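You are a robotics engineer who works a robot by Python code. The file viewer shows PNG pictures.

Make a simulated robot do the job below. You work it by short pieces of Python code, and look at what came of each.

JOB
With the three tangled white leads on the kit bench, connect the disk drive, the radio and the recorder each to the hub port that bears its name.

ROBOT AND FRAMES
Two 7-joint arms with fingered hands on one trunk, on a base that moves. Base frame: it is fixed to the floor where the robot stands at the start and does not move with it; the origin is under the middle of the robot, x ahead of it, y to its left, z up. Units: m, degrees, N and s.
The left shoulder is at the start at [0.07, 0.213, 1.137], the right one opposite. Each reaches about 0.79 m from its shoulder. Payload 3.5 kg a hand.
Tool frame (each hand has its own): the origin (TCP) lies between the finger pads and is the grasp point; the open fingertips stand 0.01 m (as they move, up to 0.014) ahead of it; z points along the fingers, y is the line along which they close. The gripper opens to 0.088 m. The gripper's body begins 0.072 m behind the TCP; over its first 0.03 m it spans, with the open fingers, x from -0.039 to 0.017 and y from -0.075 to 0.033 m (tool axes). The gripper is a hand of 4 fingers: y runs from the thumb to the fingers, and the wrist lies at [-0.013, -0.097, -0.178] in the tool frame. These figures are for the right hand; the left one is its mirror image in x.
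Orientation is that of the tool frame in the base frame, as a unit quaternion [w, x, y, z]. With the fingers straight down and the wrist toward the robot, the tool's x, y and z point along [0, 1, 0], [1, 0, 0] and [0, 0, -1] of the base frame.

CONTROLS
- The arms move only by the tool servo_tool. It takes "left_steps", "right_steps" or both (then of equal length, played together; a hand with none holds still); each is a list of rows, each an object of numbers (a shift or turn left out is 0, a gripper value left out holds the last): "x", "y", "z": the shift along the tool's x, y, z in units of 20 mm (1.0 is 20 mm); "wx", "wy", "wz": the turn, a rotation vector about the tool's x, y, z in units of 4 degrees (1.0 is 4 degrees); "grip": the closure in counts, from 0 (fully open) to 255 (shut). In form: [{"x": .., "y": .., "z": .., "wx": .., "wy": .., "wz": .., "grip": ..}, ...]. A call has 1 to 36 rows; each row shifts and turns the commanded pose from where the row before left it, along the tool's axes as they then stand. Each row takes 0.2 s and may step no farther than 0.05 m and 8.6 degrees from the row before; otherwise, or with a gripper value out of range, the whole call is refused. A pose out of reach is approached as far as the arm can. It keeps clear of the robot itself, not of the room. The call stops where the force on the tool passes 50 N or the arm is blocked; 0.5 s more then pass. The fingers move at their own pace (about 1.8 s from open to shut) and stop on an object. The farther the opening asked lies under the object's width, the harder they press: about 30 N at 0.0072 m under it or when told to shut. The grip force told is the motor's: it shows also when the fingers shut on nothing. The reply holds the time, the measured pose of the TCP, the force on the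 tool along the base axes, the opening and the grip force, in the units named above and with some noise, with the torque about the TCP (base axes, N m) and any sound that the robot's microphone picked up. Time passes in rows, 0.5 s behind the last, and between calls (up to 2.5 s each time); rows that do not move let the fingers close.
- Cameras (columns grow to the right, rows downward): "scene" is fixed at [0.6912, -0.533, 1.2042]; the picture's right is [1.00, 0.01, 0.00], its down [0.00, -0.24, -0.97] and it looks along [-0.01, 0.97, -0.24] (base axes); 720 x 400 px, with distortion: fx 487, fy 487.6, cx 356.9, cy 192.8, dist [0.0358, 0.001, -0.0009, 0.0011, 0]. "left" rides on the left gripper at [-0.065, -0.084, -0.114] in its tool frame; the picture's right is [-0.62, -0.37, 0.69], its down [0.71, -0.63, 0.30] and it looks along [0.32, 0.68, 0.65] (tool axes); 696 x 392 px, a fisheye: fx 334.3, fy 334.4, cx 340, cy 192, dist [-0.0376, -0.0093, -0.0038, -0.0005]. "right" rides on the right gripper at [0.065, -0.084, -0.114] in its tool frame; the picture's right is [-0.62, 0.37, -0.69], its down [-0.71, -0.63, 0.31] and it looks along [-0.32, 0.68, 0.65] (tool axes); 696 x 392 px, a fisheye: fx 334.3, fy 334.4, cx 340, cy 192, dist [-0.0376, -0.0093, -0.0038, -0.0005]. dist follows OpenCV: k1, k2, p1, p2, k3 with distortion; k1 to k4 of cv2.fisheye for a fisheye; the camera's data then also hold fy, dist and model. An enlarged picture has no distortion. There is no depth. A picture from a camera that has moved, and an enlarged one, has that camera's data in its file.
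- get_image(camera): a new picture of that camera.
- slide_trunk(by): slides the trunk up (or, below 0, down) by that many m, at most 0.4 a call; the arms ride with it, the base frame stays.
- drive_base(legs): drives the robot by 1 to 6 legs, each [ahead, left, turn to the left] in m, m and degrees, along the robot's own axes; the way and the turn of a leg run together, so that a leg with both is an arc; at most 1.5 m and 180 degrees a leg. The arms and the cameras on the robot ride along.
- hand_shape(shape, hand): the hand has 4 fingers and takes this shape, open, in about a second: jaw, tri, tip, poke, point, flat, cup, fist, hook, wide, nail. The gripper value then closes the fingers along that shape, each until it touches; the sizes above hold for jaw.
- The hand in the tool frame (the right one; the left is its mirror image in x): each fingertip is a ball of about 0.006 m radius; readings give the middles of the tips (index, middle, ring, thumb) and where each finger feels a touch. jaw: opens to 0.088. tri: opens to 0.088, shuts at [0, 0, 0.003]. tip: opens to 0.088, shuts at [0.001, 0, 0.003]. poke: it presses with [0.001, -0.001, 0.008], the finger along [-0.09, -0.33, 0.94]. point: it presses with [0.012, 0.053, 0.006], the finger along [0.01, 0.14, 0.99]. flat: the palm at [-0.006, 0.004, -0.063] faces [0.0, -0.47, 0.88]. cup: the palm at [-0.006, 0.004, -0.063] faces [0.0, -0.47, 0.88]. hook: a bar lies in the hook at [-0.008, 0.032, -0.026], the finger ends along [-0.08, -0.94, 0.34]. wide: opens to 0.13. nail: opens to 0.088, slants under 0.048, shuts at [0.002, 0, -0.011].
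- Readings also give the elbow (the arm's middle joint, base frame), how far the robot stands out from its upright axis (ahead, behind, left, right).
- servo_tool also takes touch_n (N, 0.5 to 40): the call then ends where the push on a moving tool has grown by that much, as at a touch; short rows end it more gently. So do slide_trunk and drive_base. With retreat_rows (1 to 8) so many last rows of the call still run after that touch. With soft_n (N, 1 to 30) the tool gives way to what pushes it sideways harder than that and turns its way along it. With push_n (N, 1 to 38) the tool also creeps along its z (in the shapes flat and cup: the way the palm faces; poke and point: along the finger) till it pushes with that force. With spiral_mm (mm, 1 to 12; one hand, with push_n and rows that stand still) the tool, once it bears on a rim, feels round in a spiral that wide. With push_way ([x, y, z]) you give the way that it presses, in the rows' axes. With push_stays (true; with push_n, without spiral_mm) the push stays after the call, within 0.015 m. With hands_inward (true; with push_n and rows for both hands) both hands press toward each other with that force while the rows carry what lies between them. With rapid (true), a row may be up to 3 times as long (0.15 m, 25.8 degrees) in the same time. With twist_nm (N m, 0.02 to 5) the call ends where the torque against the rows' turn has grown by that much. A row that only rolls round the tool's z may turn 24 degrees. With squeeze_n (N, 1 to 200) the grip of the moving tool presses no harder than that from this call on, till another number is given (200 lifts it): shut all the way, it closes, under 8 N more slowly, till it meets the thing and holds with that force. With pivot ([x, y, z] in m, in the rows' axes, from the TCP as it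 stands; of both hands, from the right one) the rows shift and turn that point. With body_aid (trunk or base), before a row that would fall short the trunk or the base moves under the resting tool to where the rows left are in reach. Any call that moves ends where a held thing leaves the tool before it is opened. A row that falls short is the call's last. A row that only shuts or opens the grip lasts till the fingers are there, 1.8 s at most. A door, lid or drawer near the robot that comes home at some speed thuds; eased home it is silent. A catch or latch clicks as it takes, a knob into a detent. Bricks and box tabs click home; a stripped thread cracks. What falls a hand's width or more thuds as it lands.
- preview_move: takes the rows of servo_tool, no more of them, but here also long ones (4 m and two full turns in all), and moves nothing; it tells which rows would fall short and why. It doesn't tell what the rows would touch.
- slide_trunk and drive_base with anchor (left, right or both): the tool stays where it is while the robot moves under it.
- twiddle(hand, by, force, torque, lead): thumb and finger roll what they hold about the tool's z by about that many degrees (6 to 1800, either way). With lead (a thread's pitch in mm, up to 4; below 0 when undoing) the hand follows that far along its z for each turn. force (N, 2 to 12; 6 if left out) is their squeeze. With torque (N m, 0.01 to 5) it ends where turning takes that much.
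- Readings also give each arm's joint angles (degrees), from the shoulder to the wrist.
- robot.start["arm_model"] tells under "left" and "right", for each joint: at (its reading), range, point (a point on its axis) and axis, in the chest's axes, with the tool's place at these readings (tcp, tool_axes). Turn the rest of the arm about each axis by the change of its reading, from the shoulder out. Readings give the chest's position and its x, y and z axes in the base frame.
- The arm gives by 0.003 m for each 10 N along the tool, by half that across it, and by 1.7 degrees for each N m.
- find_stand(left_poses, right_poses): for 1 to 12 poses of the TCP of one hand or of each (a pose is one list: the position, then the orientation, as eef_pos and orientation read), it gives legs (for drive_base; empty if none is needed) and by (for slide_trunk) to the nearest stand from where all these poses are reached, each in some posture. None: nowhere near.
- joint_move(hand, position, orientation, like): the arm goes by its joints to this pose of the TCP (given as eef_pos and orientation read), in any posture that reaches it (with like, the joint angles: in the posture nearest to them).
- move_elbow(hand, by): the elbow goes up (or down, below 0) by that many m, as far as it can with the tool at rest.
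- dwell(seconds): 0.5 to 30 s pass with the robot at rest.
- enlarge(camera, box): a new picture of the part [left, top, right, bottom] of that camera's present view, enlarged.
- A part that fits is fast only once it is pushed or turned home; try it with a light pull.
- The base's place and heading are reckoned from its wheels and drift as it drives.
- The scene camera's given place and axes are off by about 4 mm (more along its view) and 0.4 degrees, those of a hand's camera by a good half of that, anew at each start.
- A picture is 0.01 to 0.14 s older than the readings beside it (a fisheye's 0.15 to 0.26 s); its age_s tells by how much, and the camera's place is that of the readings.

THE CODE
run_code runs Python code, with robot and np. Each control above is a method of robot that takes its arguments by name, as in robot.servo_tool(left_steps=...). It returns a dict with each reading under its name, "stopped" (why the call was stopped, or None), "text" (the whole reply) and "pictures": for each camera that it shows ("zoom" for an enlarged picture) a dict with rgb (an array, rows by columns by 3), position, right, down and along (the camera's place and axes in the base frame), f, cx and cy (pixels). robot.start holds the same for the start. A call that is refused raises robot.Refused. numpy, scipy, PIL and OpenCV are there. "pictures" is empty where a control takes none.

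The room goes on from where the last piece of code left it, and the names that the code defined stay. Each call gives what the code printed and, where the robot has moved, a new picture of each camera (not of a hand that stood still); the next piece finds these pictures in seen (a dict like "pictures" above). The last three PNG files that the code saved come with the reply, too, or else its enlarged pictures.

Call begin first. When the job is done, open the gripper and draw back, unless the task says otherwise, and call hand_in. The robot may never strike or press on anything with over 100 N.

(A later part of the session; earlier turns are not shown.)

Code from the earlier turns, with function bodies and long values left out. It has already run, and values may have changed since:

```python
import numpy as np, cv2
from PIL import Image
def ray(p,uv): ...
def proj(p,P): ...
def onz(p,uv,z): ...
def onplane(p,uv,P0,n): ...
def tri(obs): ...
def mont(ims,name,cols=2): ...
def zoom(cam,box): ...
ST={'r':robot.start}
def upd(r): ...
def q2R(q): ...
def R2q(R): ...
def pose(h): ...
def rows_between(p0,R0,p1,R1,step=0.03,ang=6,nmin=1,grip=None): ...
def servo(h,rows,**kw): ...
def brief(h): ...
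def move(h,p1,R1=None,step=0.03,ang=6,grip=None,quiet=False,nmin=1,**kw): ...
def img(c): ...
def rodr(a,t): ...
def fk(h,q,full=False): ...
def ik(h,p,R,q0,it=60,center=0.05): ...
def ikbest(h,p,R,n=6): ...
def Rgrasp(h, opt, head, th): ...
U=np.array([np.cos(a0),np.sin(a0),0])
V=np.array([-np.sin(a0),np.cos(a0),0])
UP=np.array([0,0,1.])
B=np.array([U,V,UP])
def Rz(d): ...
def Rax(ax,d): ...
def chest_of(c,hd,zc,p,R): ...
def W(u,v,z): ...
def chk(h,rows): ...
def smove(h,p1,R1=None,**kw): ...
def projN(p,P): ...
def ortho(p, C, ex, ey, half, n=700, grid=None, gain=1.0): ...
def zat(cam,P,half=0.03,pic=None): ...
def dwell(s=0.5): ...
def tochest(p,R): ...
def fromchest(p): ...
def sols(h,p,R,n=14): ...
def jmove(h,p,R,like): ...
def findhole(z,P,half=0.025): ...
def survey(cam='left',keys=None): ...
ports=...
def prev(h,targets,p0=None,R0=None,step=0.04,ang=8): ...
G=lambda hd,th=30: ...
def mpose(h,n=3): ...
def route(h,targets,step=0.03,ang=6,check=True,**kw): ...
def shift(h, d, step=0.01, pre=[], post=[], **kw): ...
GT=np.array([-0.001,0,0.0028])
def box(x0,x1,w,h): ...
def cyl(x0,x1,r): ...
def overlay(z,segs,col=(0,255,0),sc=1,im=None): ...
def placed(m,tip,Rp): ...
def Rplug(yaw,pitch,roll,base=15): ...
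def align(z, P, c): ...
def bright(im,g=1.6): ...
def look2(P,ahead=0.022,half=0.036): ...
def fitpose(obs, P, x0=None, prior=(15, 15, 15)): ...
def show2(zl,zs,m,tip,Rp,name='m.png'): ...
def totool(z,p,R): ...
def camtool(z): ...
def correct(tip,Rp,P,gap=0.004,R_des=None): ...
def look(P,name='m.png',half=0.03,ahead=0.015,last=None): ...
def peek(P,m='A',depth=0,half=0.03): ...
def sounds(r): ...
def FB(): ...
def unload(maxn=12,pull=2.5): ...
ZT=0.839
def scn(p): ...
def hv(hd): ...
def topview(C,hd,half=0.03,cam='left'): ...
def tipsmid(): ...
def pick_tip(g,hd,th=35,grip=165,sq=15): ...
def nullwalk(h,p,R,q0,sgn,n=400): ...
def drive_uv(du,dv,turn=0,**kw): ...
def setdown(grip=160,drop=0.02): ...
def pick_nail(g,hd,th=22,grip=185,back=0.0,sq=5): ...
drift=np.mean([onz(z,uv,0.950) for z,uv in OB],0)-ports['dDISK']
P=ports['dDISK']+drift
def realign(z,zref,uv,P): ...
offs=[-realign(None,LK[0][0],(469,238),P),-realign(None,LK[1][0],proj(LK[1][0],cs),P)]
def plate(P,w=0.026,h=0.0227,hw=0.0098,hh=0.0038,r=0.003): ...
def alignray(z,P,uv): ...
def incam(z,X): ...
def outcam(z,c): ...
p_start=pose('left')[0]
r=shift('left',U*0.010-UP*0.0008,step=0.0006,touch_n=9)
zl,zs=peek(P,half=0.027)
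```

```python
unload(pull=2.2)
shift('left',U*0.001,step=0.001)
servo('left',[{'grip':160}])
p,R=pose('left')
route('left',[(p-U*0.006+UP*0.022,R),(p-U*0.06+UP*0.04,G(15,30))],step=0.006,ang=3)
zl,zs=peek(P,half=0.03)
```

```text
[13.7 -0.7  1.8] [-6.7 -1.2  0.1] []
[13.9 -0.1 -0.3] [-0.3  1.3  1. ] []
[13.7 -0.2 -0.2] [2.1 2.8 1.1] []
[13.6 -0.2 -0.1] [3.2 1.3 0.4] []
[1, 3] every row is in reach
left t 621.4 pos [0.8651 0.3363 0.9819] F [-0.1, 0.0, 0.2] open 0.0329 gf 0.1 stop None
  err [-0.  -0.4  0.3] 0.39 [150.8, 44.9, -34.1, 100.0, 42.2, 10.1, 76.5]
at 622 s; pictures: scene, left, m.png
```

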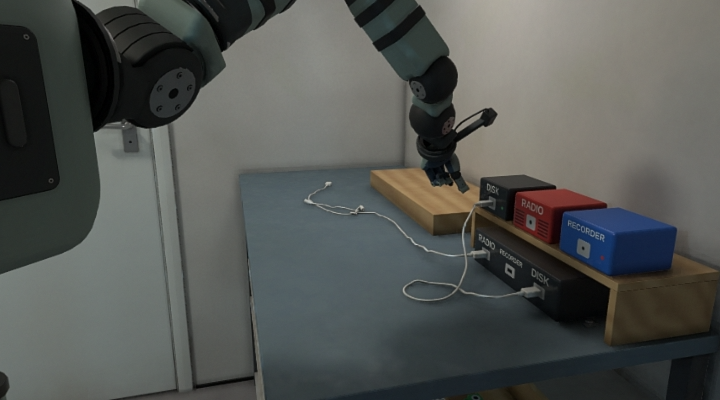

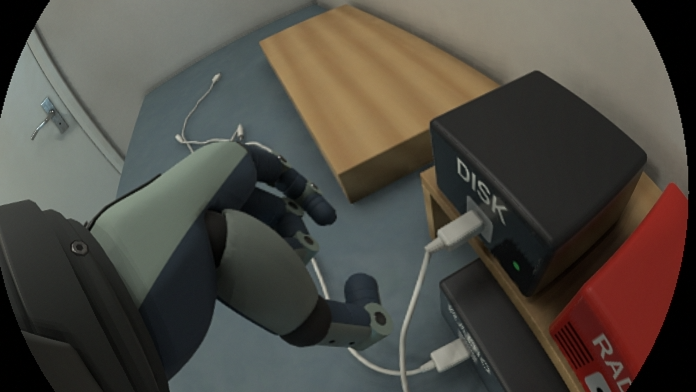

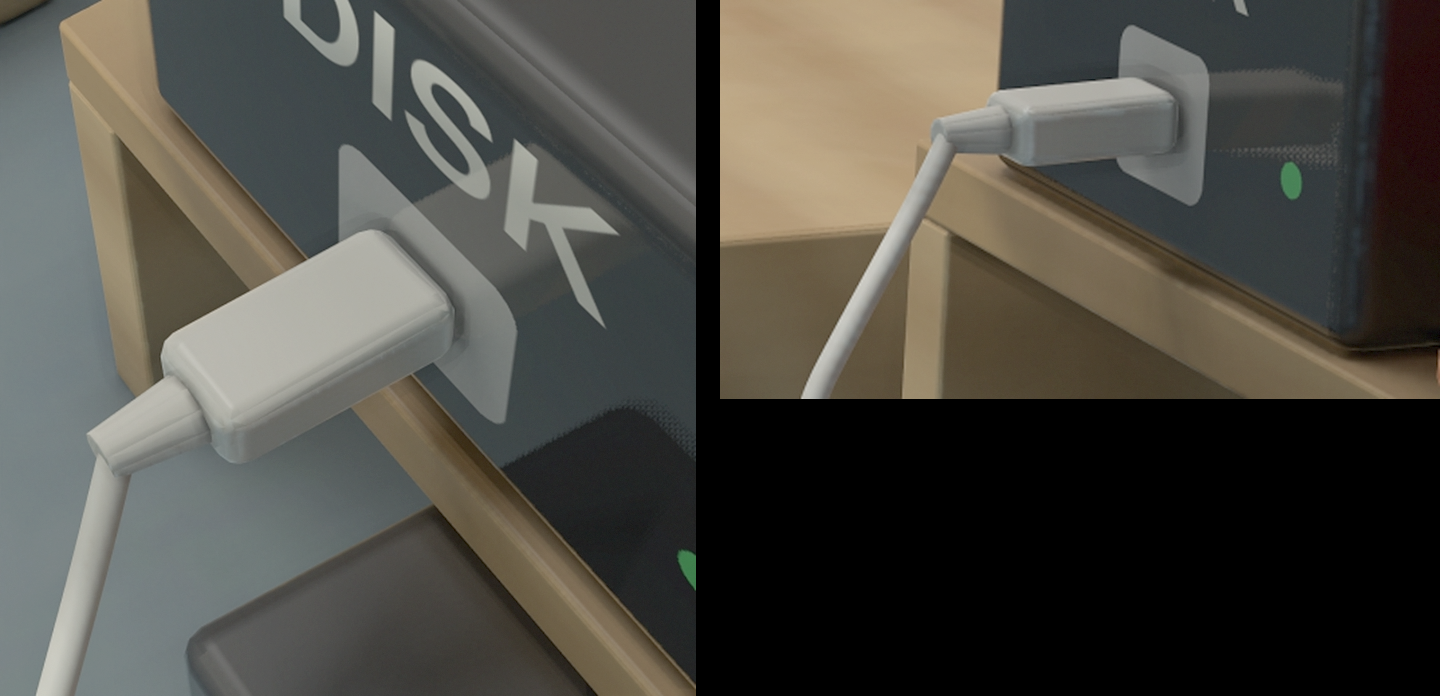

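```python
route('left',[(W(0.82,0.16,0.99),G(30,33))])
upd(robot.hand_shape(shape='tip',hand='left')); servo('left',[{'grip':155}])
upd(robot.slide_trunk(by=0.04))
drive_uv(-0.018,0.66)
hdA=45; Cc=W(0.812,0.79,ZT+0.0085)
route('left',[(Cc-hv(hdA)[0]*0.04+UP*0.07,G(hdA,35))])
Image.fromarray(topview(Cc,hdA,0.04)).save('o.png')
```

```text
[3] every row is in reach
left t 626.9 pos [0.7492 0.3674 0.9908] F [0.3, 0.8, -0.5] open 0.0329 gf 0.0 stop None
  err [-1.4  0.6  0.8] 0.37 [153.0, 36.2, -52.5, 117.8, 33.4, 13.9, 96.2]
base [0.205 0.439] -26.9 None []
[4] every row is in reach
left t 638.1 pos [0.5508 0.948  0.9165] F [0.6, 0.7, 0.2] open 0.0329 gf 0.1 stop None
  err [-0.8  3.  -1. ] 0.1 [122.0, 44.2, -21.4, 107.9, 49.6, 7.5, 127.0]
at 639 s; pictures: scene, right, left, o.png
```

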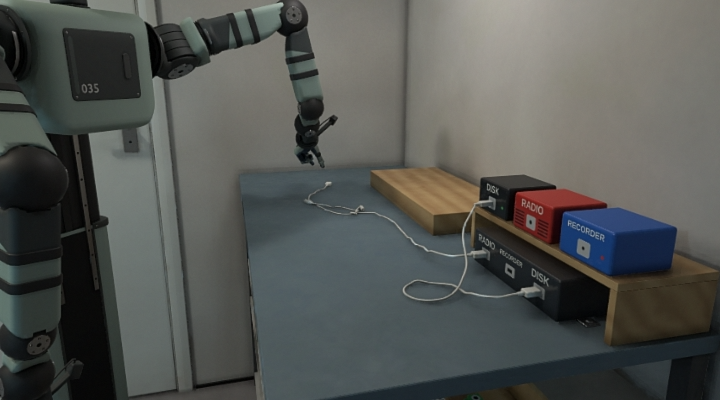

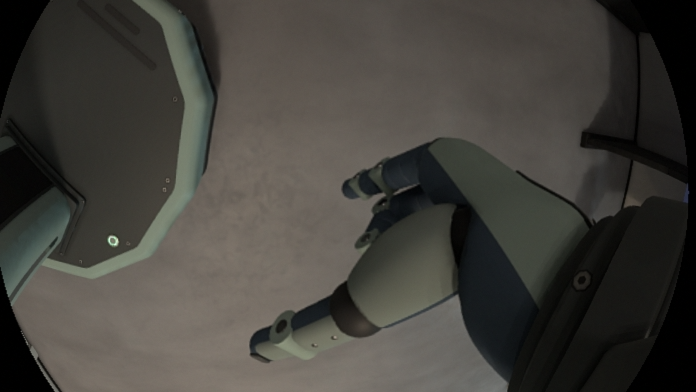

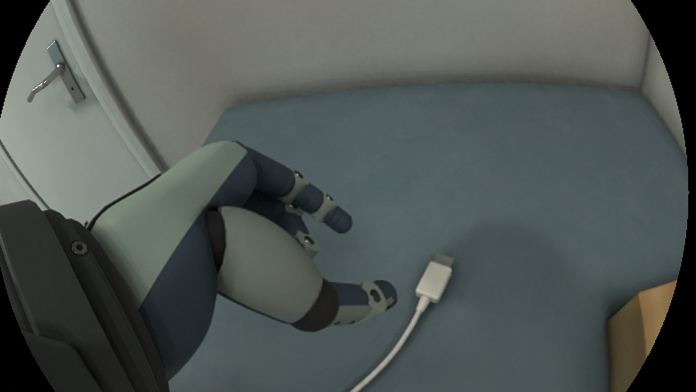

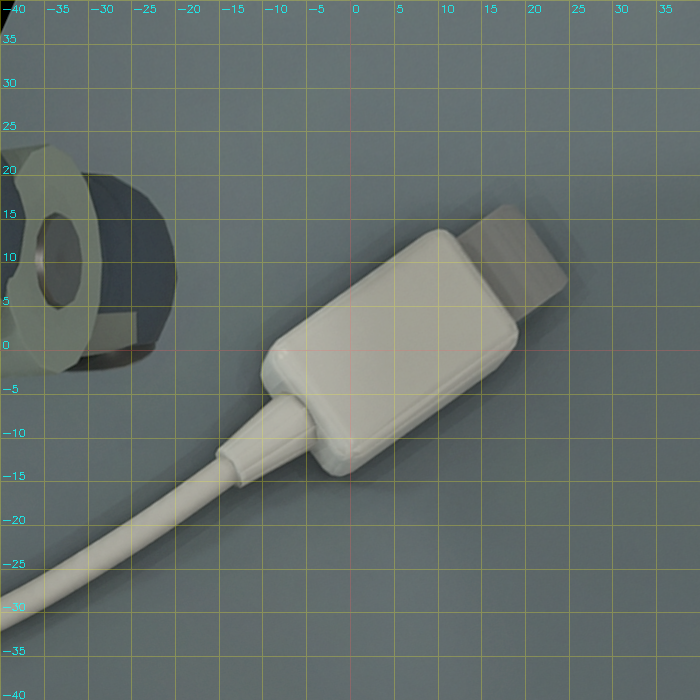

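```python
e1,e2=hv(hdA); hdA=80; gA=Cc+e1*0.0049+e2*0.0008-hv(hdA)[0]*0.0025
route('left',[(gA+UP*0.04-hv(hdA)[0]*0.01,G(hdA,35))])
pick_tip(gA,hdA,sq=20)
Image.open('m.png').crop((0,0,696,1392)).resize((348,696)).save('m.png')
```

```text
[5] every row is in reach
left t 643.6 pos [0.5823 0.9635 0.8884] F [-0.5, -0.4, -0.3] open 0.0329 gf 0.1 stop None
  err [ 1.7 -1.5  0.9] 0.17 [97.8, 43.7, -8.0, 65.5, 56.4, -38.4, 130.4]
[1] every row is in reach
left t 646.7 pos [0.5828 0.9723 0.8651] F [0.0, 0.2, -0.6] open 0.0305 gf 0.1 stop None
  err [ 0.9 -0.1  0.4] 0.17 [91.1, 43.8, -6.1, 60.3, 53.7, -40.0, 131.2]
left t 650.7 pos [0.5814 0.973  0.8502] F [-0.1, -0.1, 0.8] open 0.0317 gf 0.0 stop stopped in row 14 (left hand): the force on the tool changed by as much as was asked; the commanded pose now lies on the row's line, as far along as the tool got
left t 653.2 pos [0.5818 0.9701 0.8512] F [-0.4, -0.5, 0.2] open 0.0125 gf 8.9 stop None
left t 655.3 pos [0.582  0.9728 0.8721] F [0.8, 0.5, -0.7] open 0.0131 gf 9.0 stop None
[[0.0008, 0.0121, 0.0023], [0.007, -0.0021, -0.0492], [0.0211, -0.004, -0.0551], [-0.0016, -0.0136, 0.0016]] [[-0.0005, 0.0083, 0.003], None, None, [-0.0009, -0.0095, 0.0017]]
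at 656 s; pictures: scene, left, m.png
```

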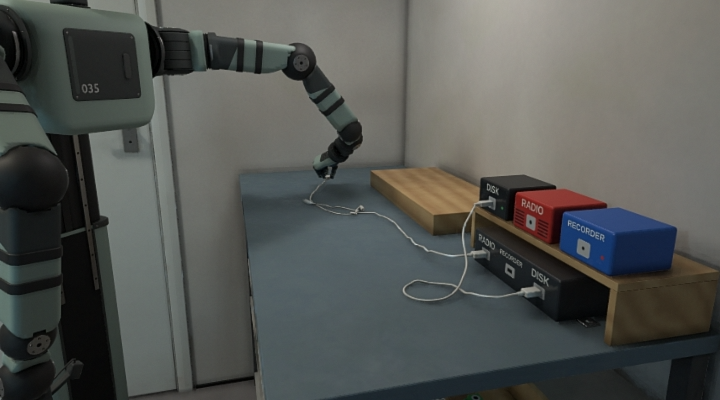

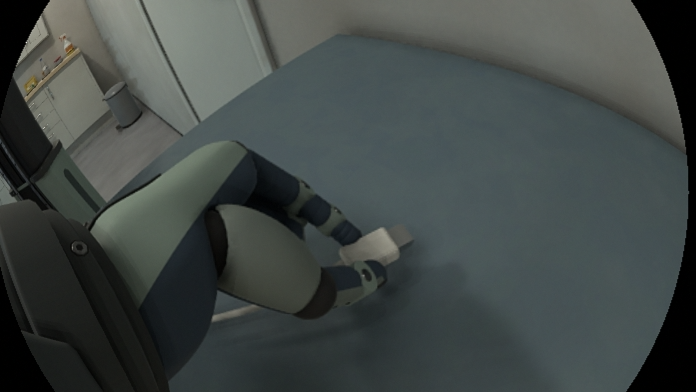

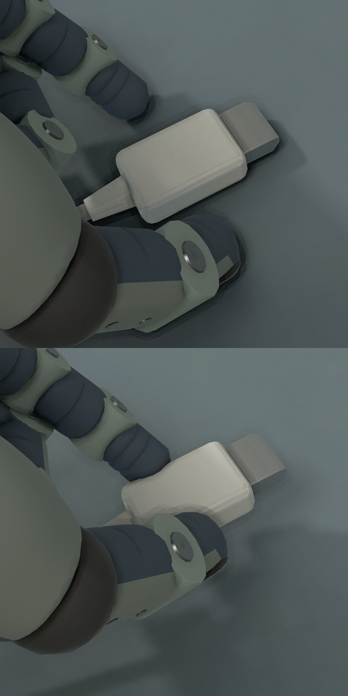

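```python
shift('left',[0,0,0.03],step=0.008)
drive_uv(-0.12,-0.06,touch_n=4)
p,R=pose('left'); print(B@p)
route('left',[(W(0.67,0.66,0.91),G(40,35)),(W(0.67,0.57,0.91),G(5,35))],step=0.012,ang=4)
ims=[bright(zoom('scene',[270,175,450,275])['rgb'],1.2)]
r=drive_uv(0,-0.22,touch_n=3); brief('left')
ims.append(bright(zoom('scene',[270,175,450,275])['rgb'],1.2))
mont(ims,'m.png')
```

```text
base [0.09  0.375] -26.8 None []
[0.6927 0.7277 0.9002]
[5, 10] every row is in reach
left t 668.9 pos [0.5004 0.7269 0.9096] F [0.1, 0.5, 0.5] open 0.012 gf 9.3 stop None
  err [ 0.8  2.9 -0.4] 0.49 [115.4, 31.2, -10.8, 123.7, 50.7, 35.8, 123.0]
base [0.088 0.152] -27.1 None []
left t 674.1 pos [0.5639 0.5044 0.9092] F [0.2, -0.8, -0.3] open 0.012 gf 8.1 stop None
at 674 s; pictures: scene, right, left, m.png
```

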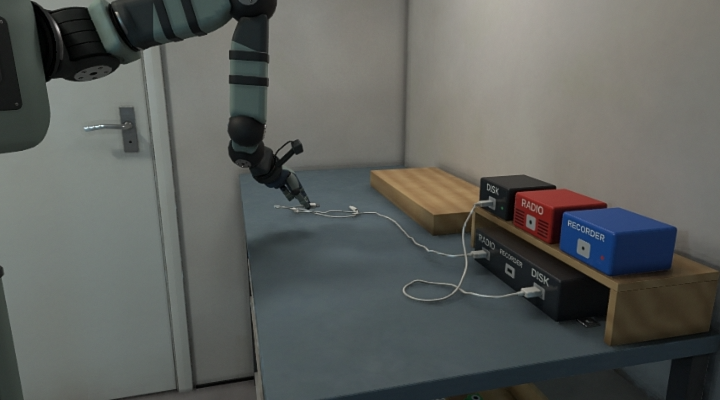

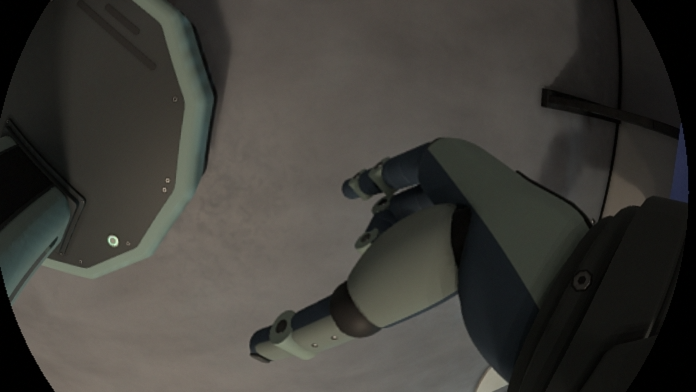

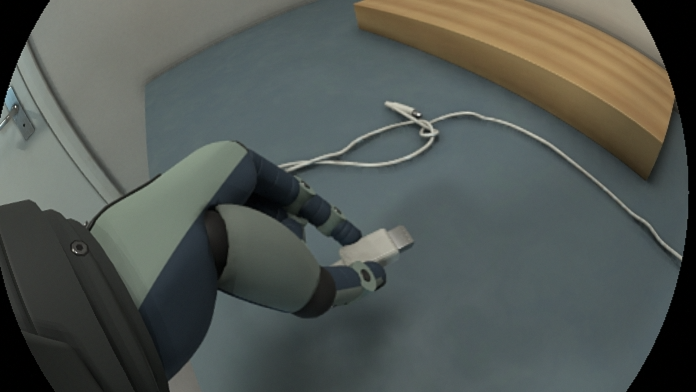

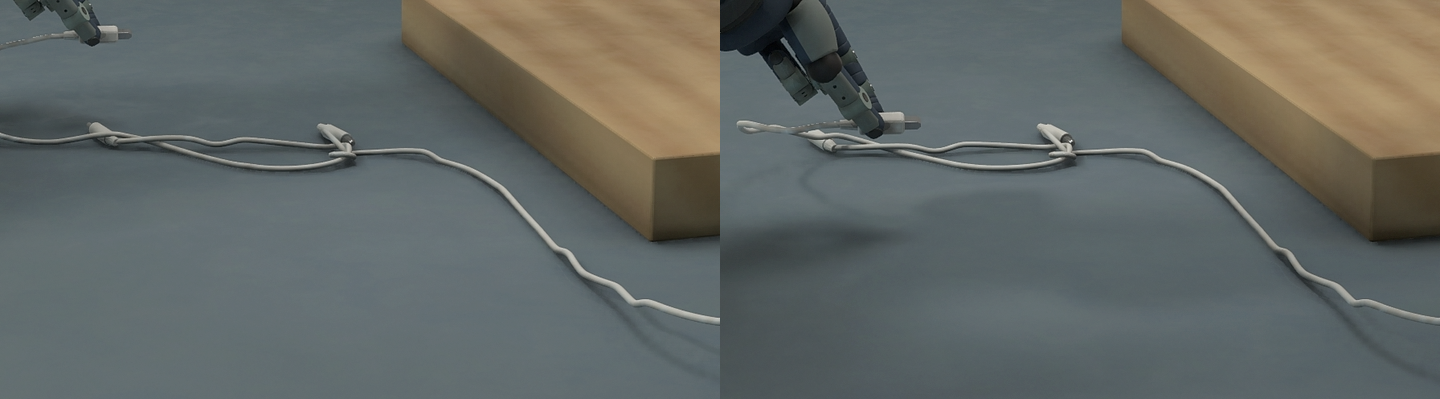

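```python
ims=[]
for i in range(2):
    r=drive_uv(0.0,-0.12,touch_n=3); brief('left')
    ims.append(bright(zoom('scene',[270,185,450,285])['rgb'],1.2))
    if r['stopped']: break
mont(ims,'m.png')
```

```text
base [0.089 0.032] -27.1 None []
left t 679.5 pos [0.5945 0.3874 0.909 ] F [0.5, -0.8, 0.2] open 0.014 gf 9.2 stop None
base [ 0.087 -0.085] -27.6 None []
left t 682.6 pos [0.6263 0.2709 0.9098] F [0.2, 0.3, 0.7] open 0.0111 gf 9.2 stop None
at 683 s; pictures: scene, right, left, m.png
```

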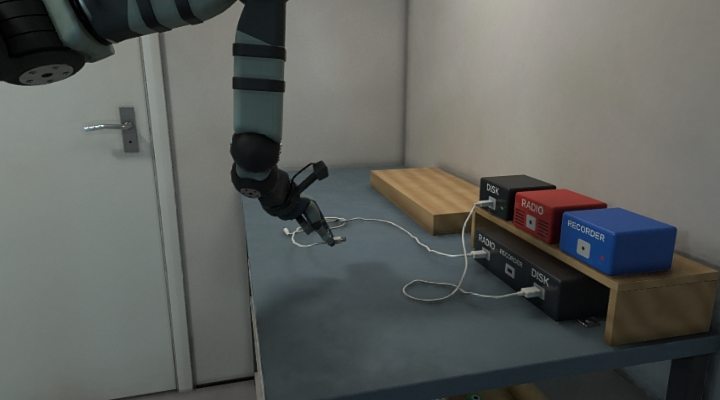

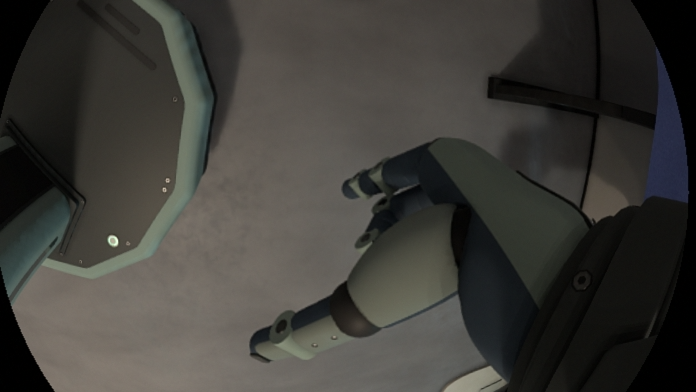

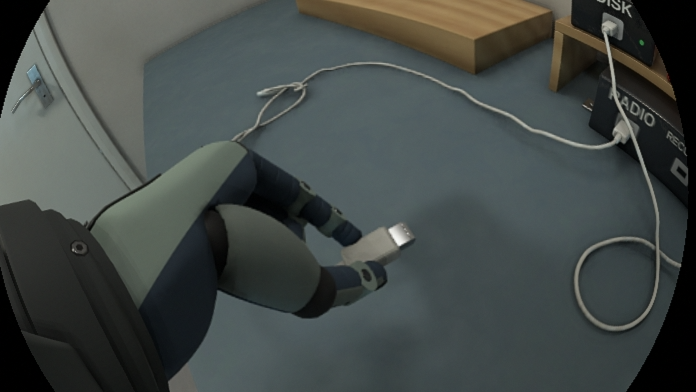

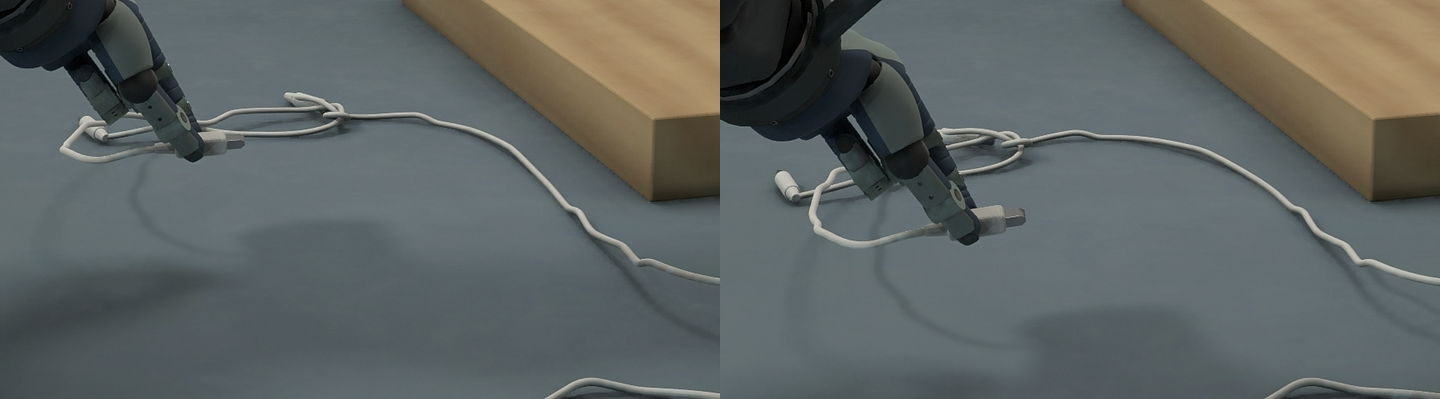

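```python
r=drive_uv(0.135,-0.115,touch_n=3); brief('left'); print(B@pose('left')[0], ST['r']['left_joint angles'])
Image.fromarray(bright(zoom('scene',[270,190,470,300])['rgb'],1.2)).save('m.png')
```

```text
base [ 0.228 -0.2  ] -27.8 None []
left t 689.8 pos [0.79   0.1967 0.9084] F [-0.9, 0.5, 0.4] open 0.011 gf 8.8 stop None
[ 0.814  -0.0145  0.9084] [115.5, 31.3, -10.9, 123.6, 50.6, 35.8, 122.7]
at 690 s; pictures: scene, right, left, m.png
```

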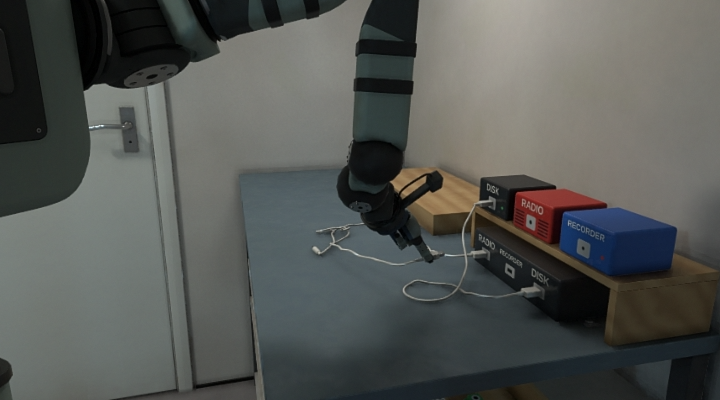

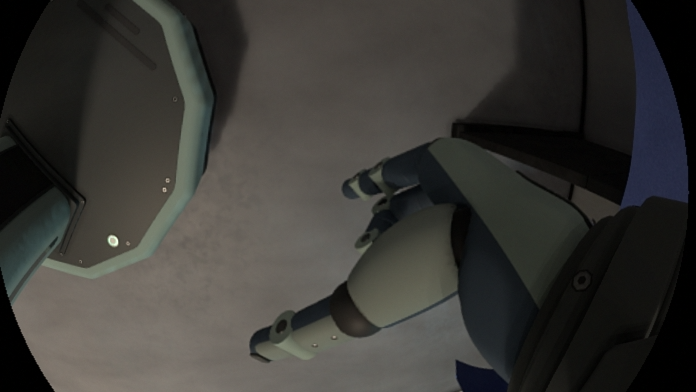

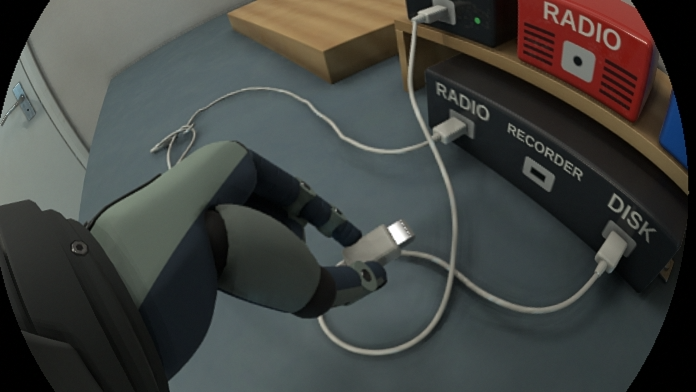

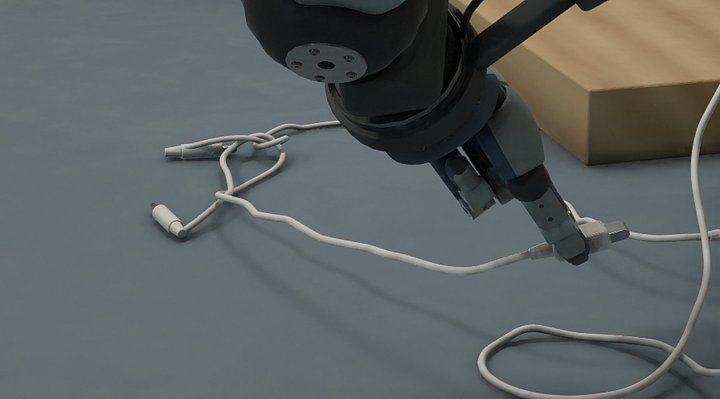

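```python
route('left',[(W(0.80,0.06,0.90),G(10,35)),(W(0.81,0.07,0.865),G(10,35))],step=0.012,ang=4)
r=shift('left',[0,0,-0.02],step=0.0008,touch_n=3); brief('left')
p,R=pose('left'); g=p+R@GT; g[2]=ZT+0.0085
k=[topview(g,10,0.035)]
shift('left',[0,0,0.0006]); servo('left',[{'grip':165}]); dwell()
k.append(topview(g,10,0.035)); mont(k,'m.png')
```

```text
[2, 3] every row is in reach
left t 696.3 pos [0.7649 0.277  0.8654] F [-0.1, -0.4, -0.9] open 0.0111 gf 9.1 stop None
  err [ 0.6 -0.3  0.4] 0.24 [108.6, 42.8, -16.9, 114.2, 40.3, 40.5, 114.5]
left t 702.1 pos [0.7628 0.2765 0.8511] F [-0.1, -0.9, 0.4] open 0.011 gf 18.2 stop stopped in row 25 (left hand): the force on the tool changed by as much as was asked; the commanded pose now lies on the row's line, as far along as the tool got
at 706 s; pictures: scene, left, m.png
```

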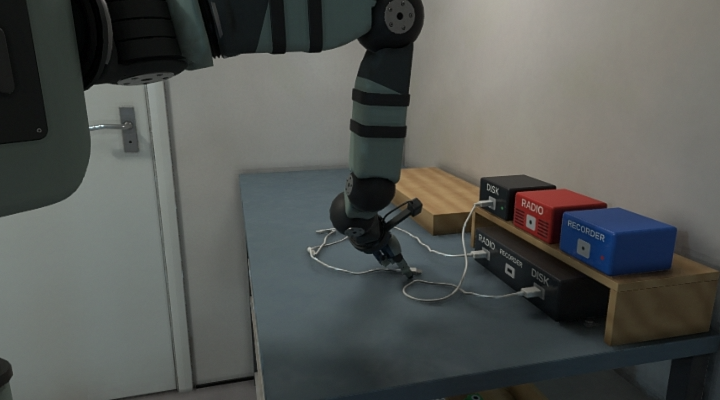

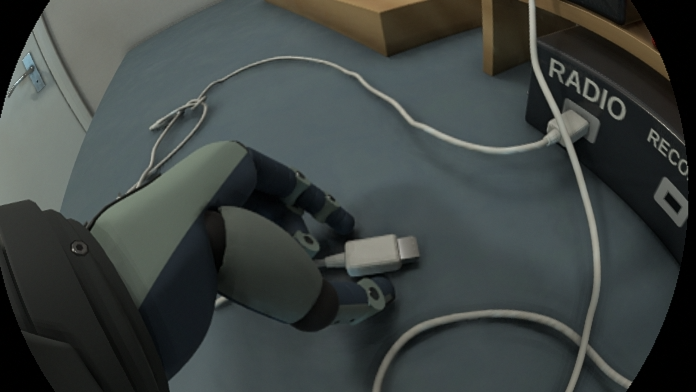

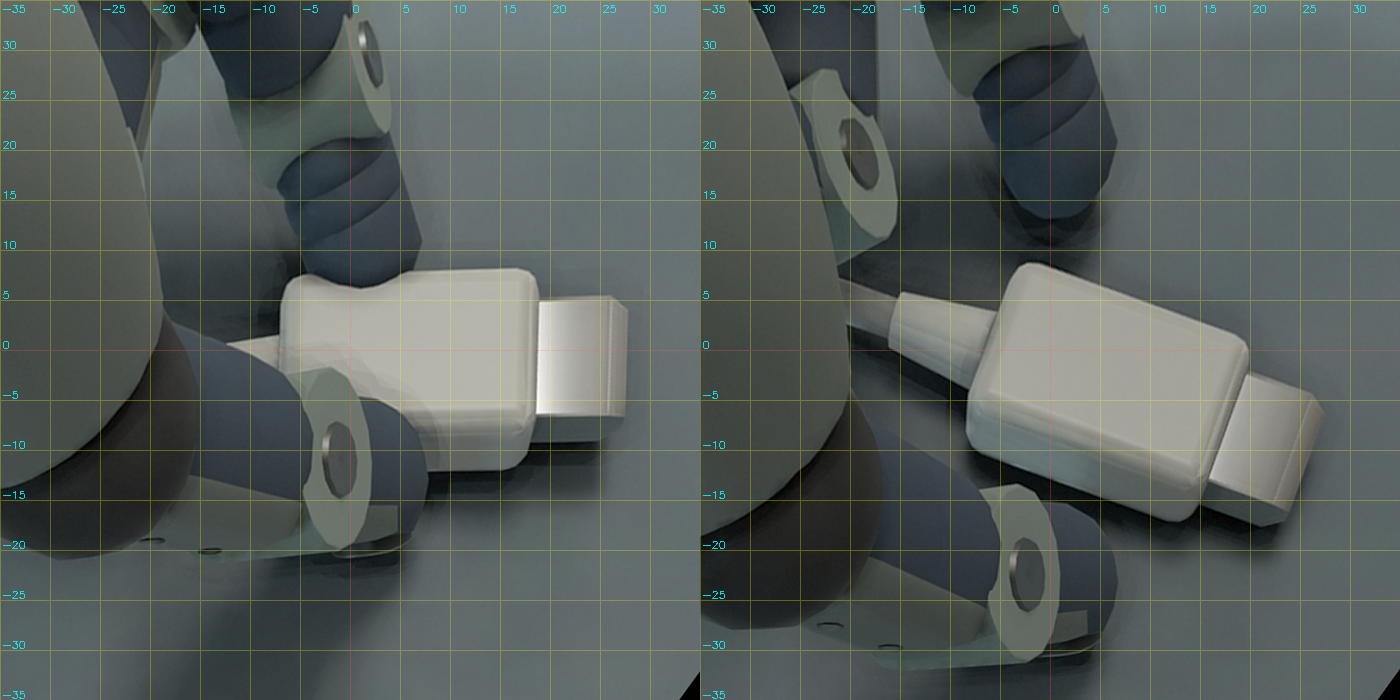

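```python
e1,e2=hv(10); hdA=-10; gA=g+e1*0.0057+e2*(-0.003)-hv(hdA)[0]*0.002
shift('left',[0,0,0.012],step=0.004)
pick_tip(gA,hdA,sq=20)
Image.open('m.png').crop((0,0,696,1392)).resize((348,696)).save('m.png')
```

```text
[3] every row is in reach
left t 712.5 pos [0.7671 0.275  0.8649] F [0.4, 0.8, -0.4] open 0.0299 gf 0.0 stop None
  err [ 0.1 -0.7  0.2] 0.14 [104.4, 39.0, -34.2, 116.3, 2.5, 57.3, 86.1]
left t 716.7 pos [0.7663 0.2757 0.85  ] F [1.1, 0.2, 1.0] open 0.0306 gf 0.0 stop stopped in row 14 (left hand): the force on the tool changed by as much as was asked; the commanded pose now lies on the row's line, as far along as the tool got
left t 718.9 pos [0.7663 0.2755 0.8501] F [-1.6, 0.4, 1.4] open 0.0097 gf 14.3 stop None
left t 721.1 pos [0.7656 0.2759 0.868 ] F [0.3, -0.2, 0.5] open 0.011 gf 9.4 stop None
[[0.0004, 0.011, 0.0027], [0.0071, -0.0014, -0.0491], [0.021, -0.0039, -0.0551], [-0.0015, -0.0131, 0.0033]] [[-0.0003, 0.0079, 0.0037], None, None, [-0.0007, -0.0086, 0.0026]]
at 722 s; pictures: scene, left, m.png
```

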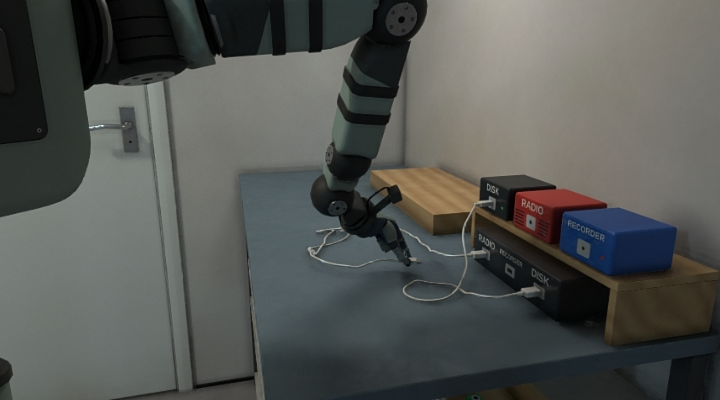

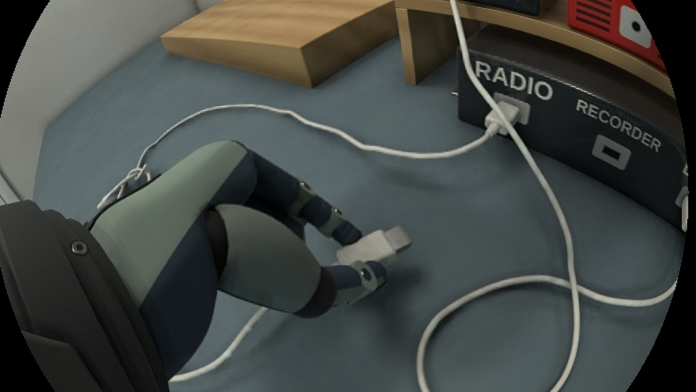

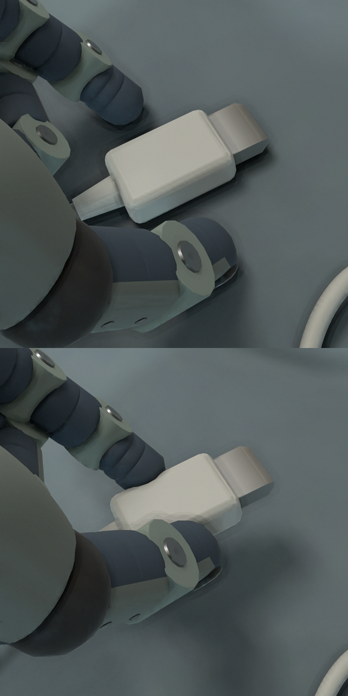

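```python
P=ports['hREC']+drift
def obsport(P,OB):
    z=zat('left',P,0.04); c,info,_=findhole(z,P,0.03)
    if c is not None: OB.append((z,proj(z,c))); print('seen',B@onz(z,proj(z,c),P[2]))
OB=[]; obsport(P,OB)
route('left',[(W(0.81,0.0,0.89),G(5,35)),(W(0.84,-0.035,0.888),G(15,35))],step=0.012,ang=4); obsport(P,OB)
X=np.mean([onz(z,uv,P[2]) for z,uv in OB],0); print(B@X, B@tri(OB)[0]); drift=X-ports['hREC']; P=X
route('left',[(P-U*0.07+UP*0.012-V*0.008,G(15,35)),(P-U*0.041+UP*0.005,G(15,35))],step=0.008,ang=3)
LK=look2(P)
offs=[LK[0][1]-P if LK[0][1] is not None else offs[0],LK[1][1]-P if LK[1][1] is not None else offs[1]]
zl,zs=[alignray(LK[i][0],P,proj(LK[i][0],P+offs[i])) for i in (0,1)]
mont([bright(zl['rgb']),bright(zs['rgb'])],'m.png')
```

```text
seen [ 0.9572 -0.0275  0.868 ]
[2, 4] every row is in reach
left t 728.1 pos [0.8213 0.1819 0.8918] F [-0.7, 0.4, -0.4] open 0.011 gf 9.0 stop None
  err [ 0.9 -1.7  3.8] 0.2 [110.5, 31.7, -1.0, 110.4, 56.9, 20.3, 124.9]
seen [ 0.9588 -0.0275  0.868 ]
[ 0.958  -0.0275  0.868 ] [ 0.9589 -0.0275  0.8673]
[2, 3] every row is in reach
left t 732.7 pos [0.8924 0.2122 0.8732] F [-0.6, 0.3, 0.3] open 0.011 gf 9.1 stop None
  err [-0.5  1.4  0.2] 0.2 [104.8, 33.9, -2.4, 89.8, 48.4, 12.9, 110.0]
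left [-0.  -0.1 -1.4] {'hole': [14.2, 7.1], 'plate': [27.8, 18.8], 'off': [0.3, -1.1]}
scene [-0.   1.8 14. ] {'hole': [14.9, 7.1], 'plate': [27.6, 17.4], 'off': [0.7, -0.4]}
at 734 s; pictures: scene, left, m.png
```

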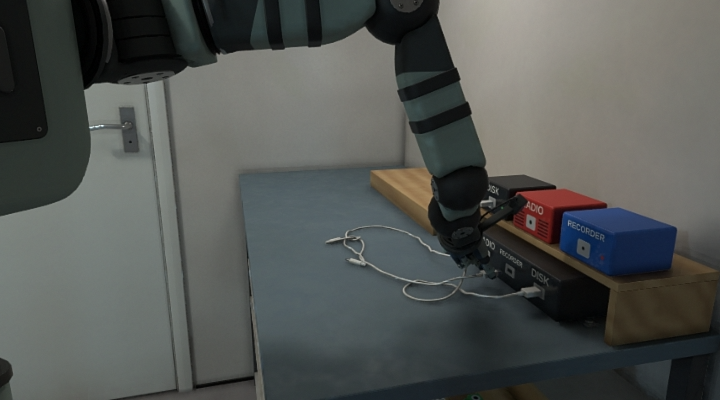

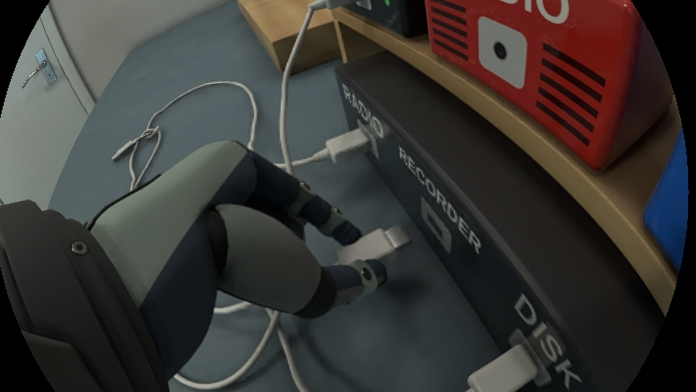

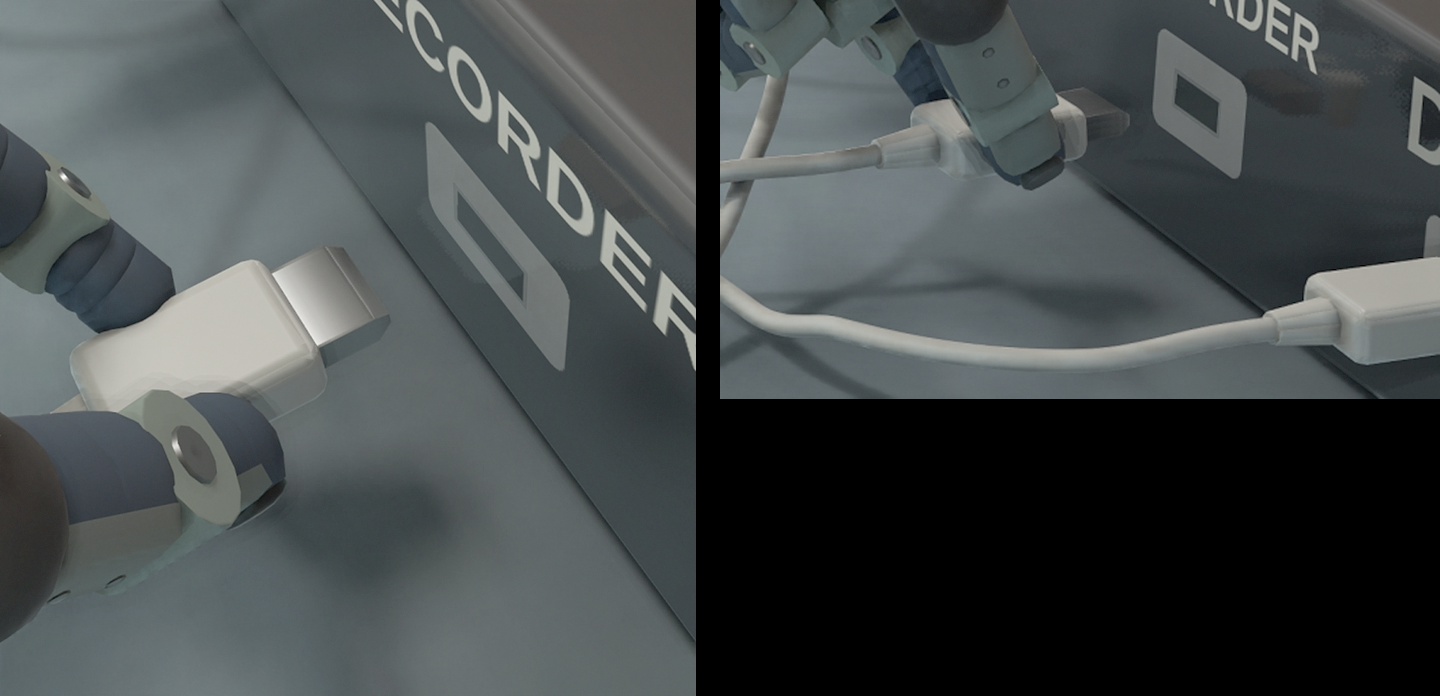

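```python
a,b=onz(zl,(225,3),ZT),onz(zl,(694,640),ZT); d=a-b; face=np.degrees(np.arctan2(d[1],d[0]))-105; print('face yaw',face)
obs=[(zl,(272,273),(-9,5.9,2.25),1),(zl,(321,344),(-9,-5.9,2.25),1),(zl,(328,368),(-9,-5.9,-2.25),0.7),(zl,(328,247),(-1.8,5.9,2.25),1),(zl,(375,320),(-1.8,-5.9,2.25),1),(zl,(390,318),(0,-5.9,0),0.7),
     (zl,(77,348),(-32.5,7,4),0.5),
     (zs,(410,120),(0,-5.9,0),1),(zs,(398,113),(-1.8,-5.9,2.25),0.7),(zs,(364,88),(-1.8,5.9,2.25),0.7),(zs,(158,154),(-45.5,0,0),1)]
x,tip,Rp=fitpose(obs,P)
tipc=incam(zl,tip)
correct(tip,Rp,P,gap=0.005,R_des=Rplug(face,0,0))
def check(P,m,gap,half=0.03,pl=None):
    zl,zs=peek(P,half=half)
    zl['position']=zl['position']+(P-U*gap-outcam(zl,tipc))
    mont([overlay(zl,pl or plate(P),im=bright(zl['rgb'],1.9)),overlay(zs,placed(m,P-U*gap,Rplug(0,0,0)),im=bright(zs['rgb'],1.8))],'m.png'); return zl,zs
PLH=plate(P,0.028,0.018,0.0136,0.006)
zl,zs=check(P,'A',0.005,pl=PLH)
```

```text
face yaw -0.7278988771118406
tip-port (u,v,z mm), yaw,pitch,roll: [-14.1   3.6  -1.2   2.4   2.9  -2.4] sd [0.1 0.2 0.3 0.6 0.5 1.4] res mm [-0.   0.3  0.4  0.3  0.2 -0.  -0.4 -0.2  0.5 -0.6  0.4  0.   0.7  0.6 -0.1  0.2  0.3 -0.3 -0.3 -0.1 -1.  -0.2]
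left t 737.5 pos [0.9028 0.2129 0.8738] F [0.2, 0.7, -0.5] open 0.0117 gf 9.4 stop None
[104.7, 32.9, -3.5, 87.2, 47.3, 10.2, 104.3]
at 738 s; pictures: scene, left, m.png
```

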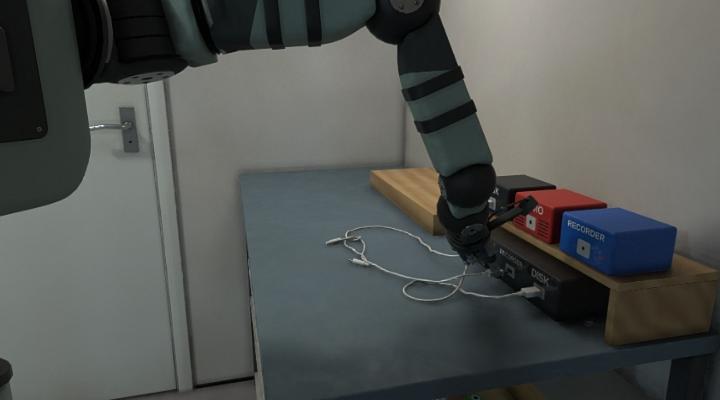

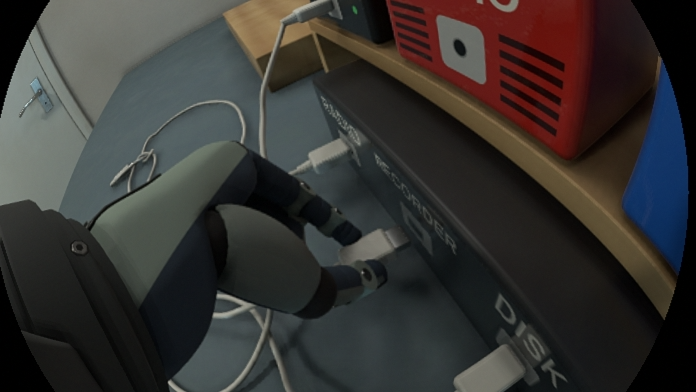

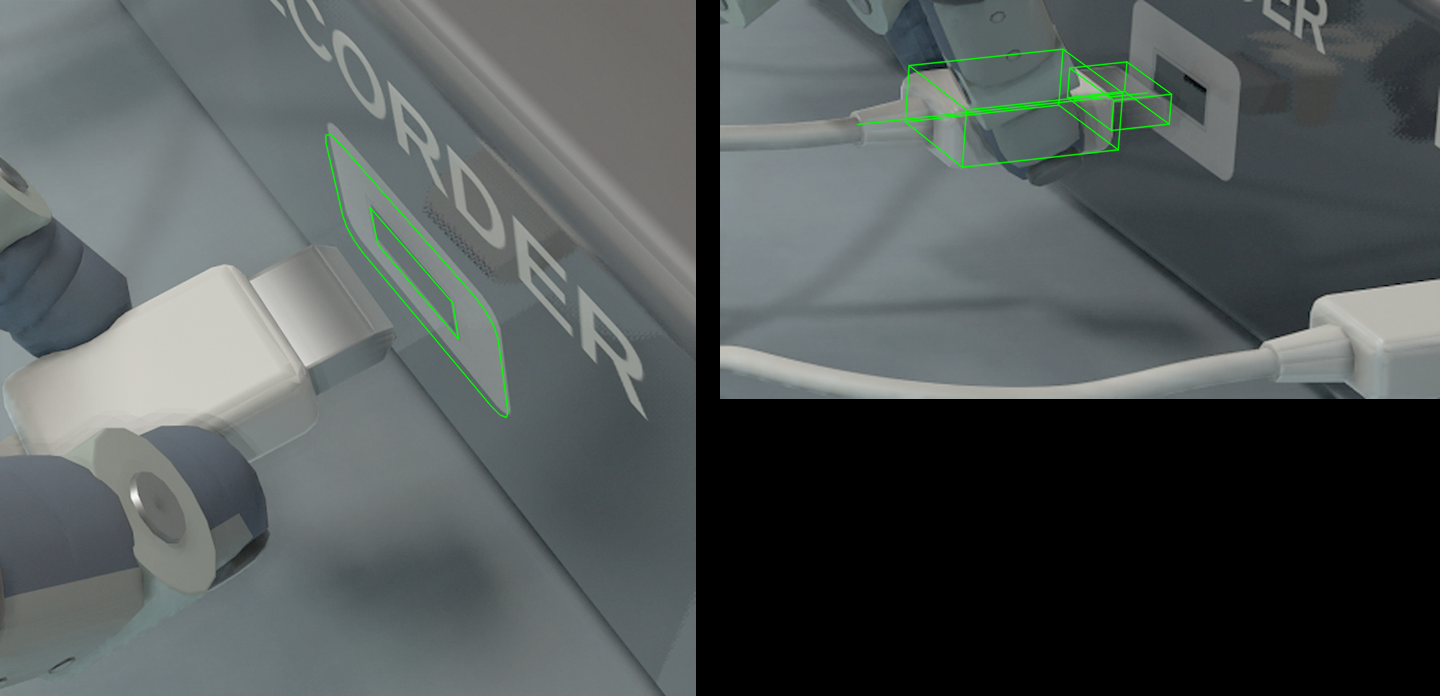

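```python
shift('left',UP*0.0002,squeeze_n=25); p_start=pose('left')[0]
r=shift('left',U*0.018,step=0.0008,touch_n=6); brief('left'); print(B@(pose('left')[0]-p_start)*1000,FB(), sounds(r))
zl,zs=peek(P)
mont([bright(zl['rgb']),overlay(zs,placed('A',P+U*0.003,Rplug(0,0,0)),im=bright(zs['rgb']))],'m.png')
```

```text
left t 744.4 pos [0.9109 0.213  0.8736] F [-2.8, -2.0, 0.4] open 0.0099 gf 25.4 stop stopped in row 15 (left hand): the force on the tool changed by as much as was asked; the commanded pose now lies on the row's line, as far along as the tool got
[ 7.1927 -2.1343 -0.1   ] [-3.2222 -1.2072  0.4   ] []
at 745 s; pictures: scene, left, m.png
```

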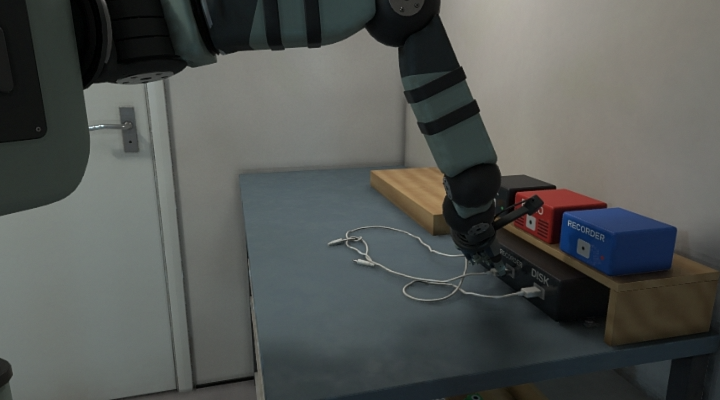

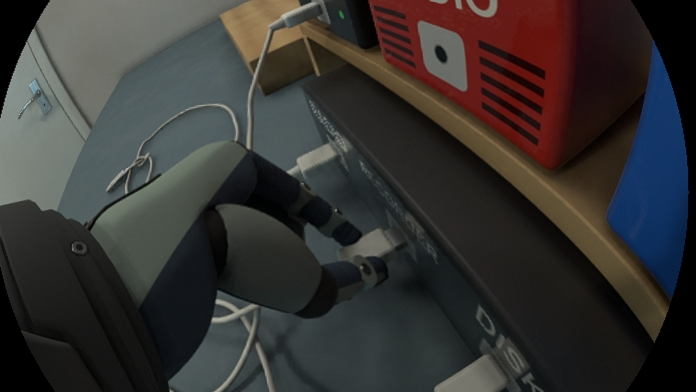

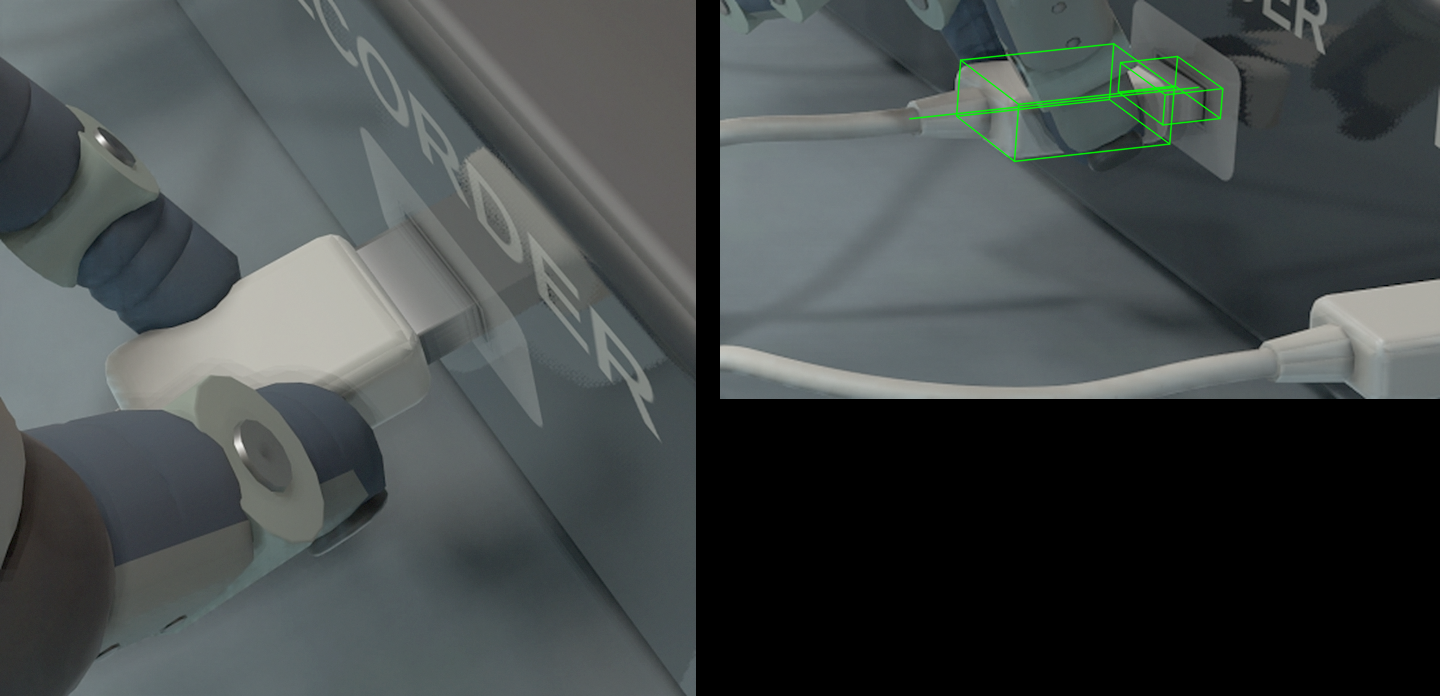

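```python
r=shift('left',U*0.016-UP*0.0018,step=0.0007,touch_n=12); brief('left'); print(B@(pose('left')[0]-p_start)*1000,FB(), sounds(r))
zl,zs=peek(P)
mont([bright(zl['rgb']),overlay(zs,placed('A',P+U*0.009,Rplug(0,0,0)),im=bright(zs['rgb']))],'m.png')
```

```text
left t 751.7 pos [0.9142 0.2142 0.8745] F [-3.9, -2.8, -0.2] open 0.0101 gf 24.8 stop stopped in row 20 (left hand): the force on the tool changed by as much as was asked; the commanded pose now lies on the row's line, as far along as the tool got
[10.6908 -1.8293  0.8   ] [-4.4918 -1.6952 -0.2   ] ['heard: snap']
at 752 s; pictures: scene, left, m.png
```

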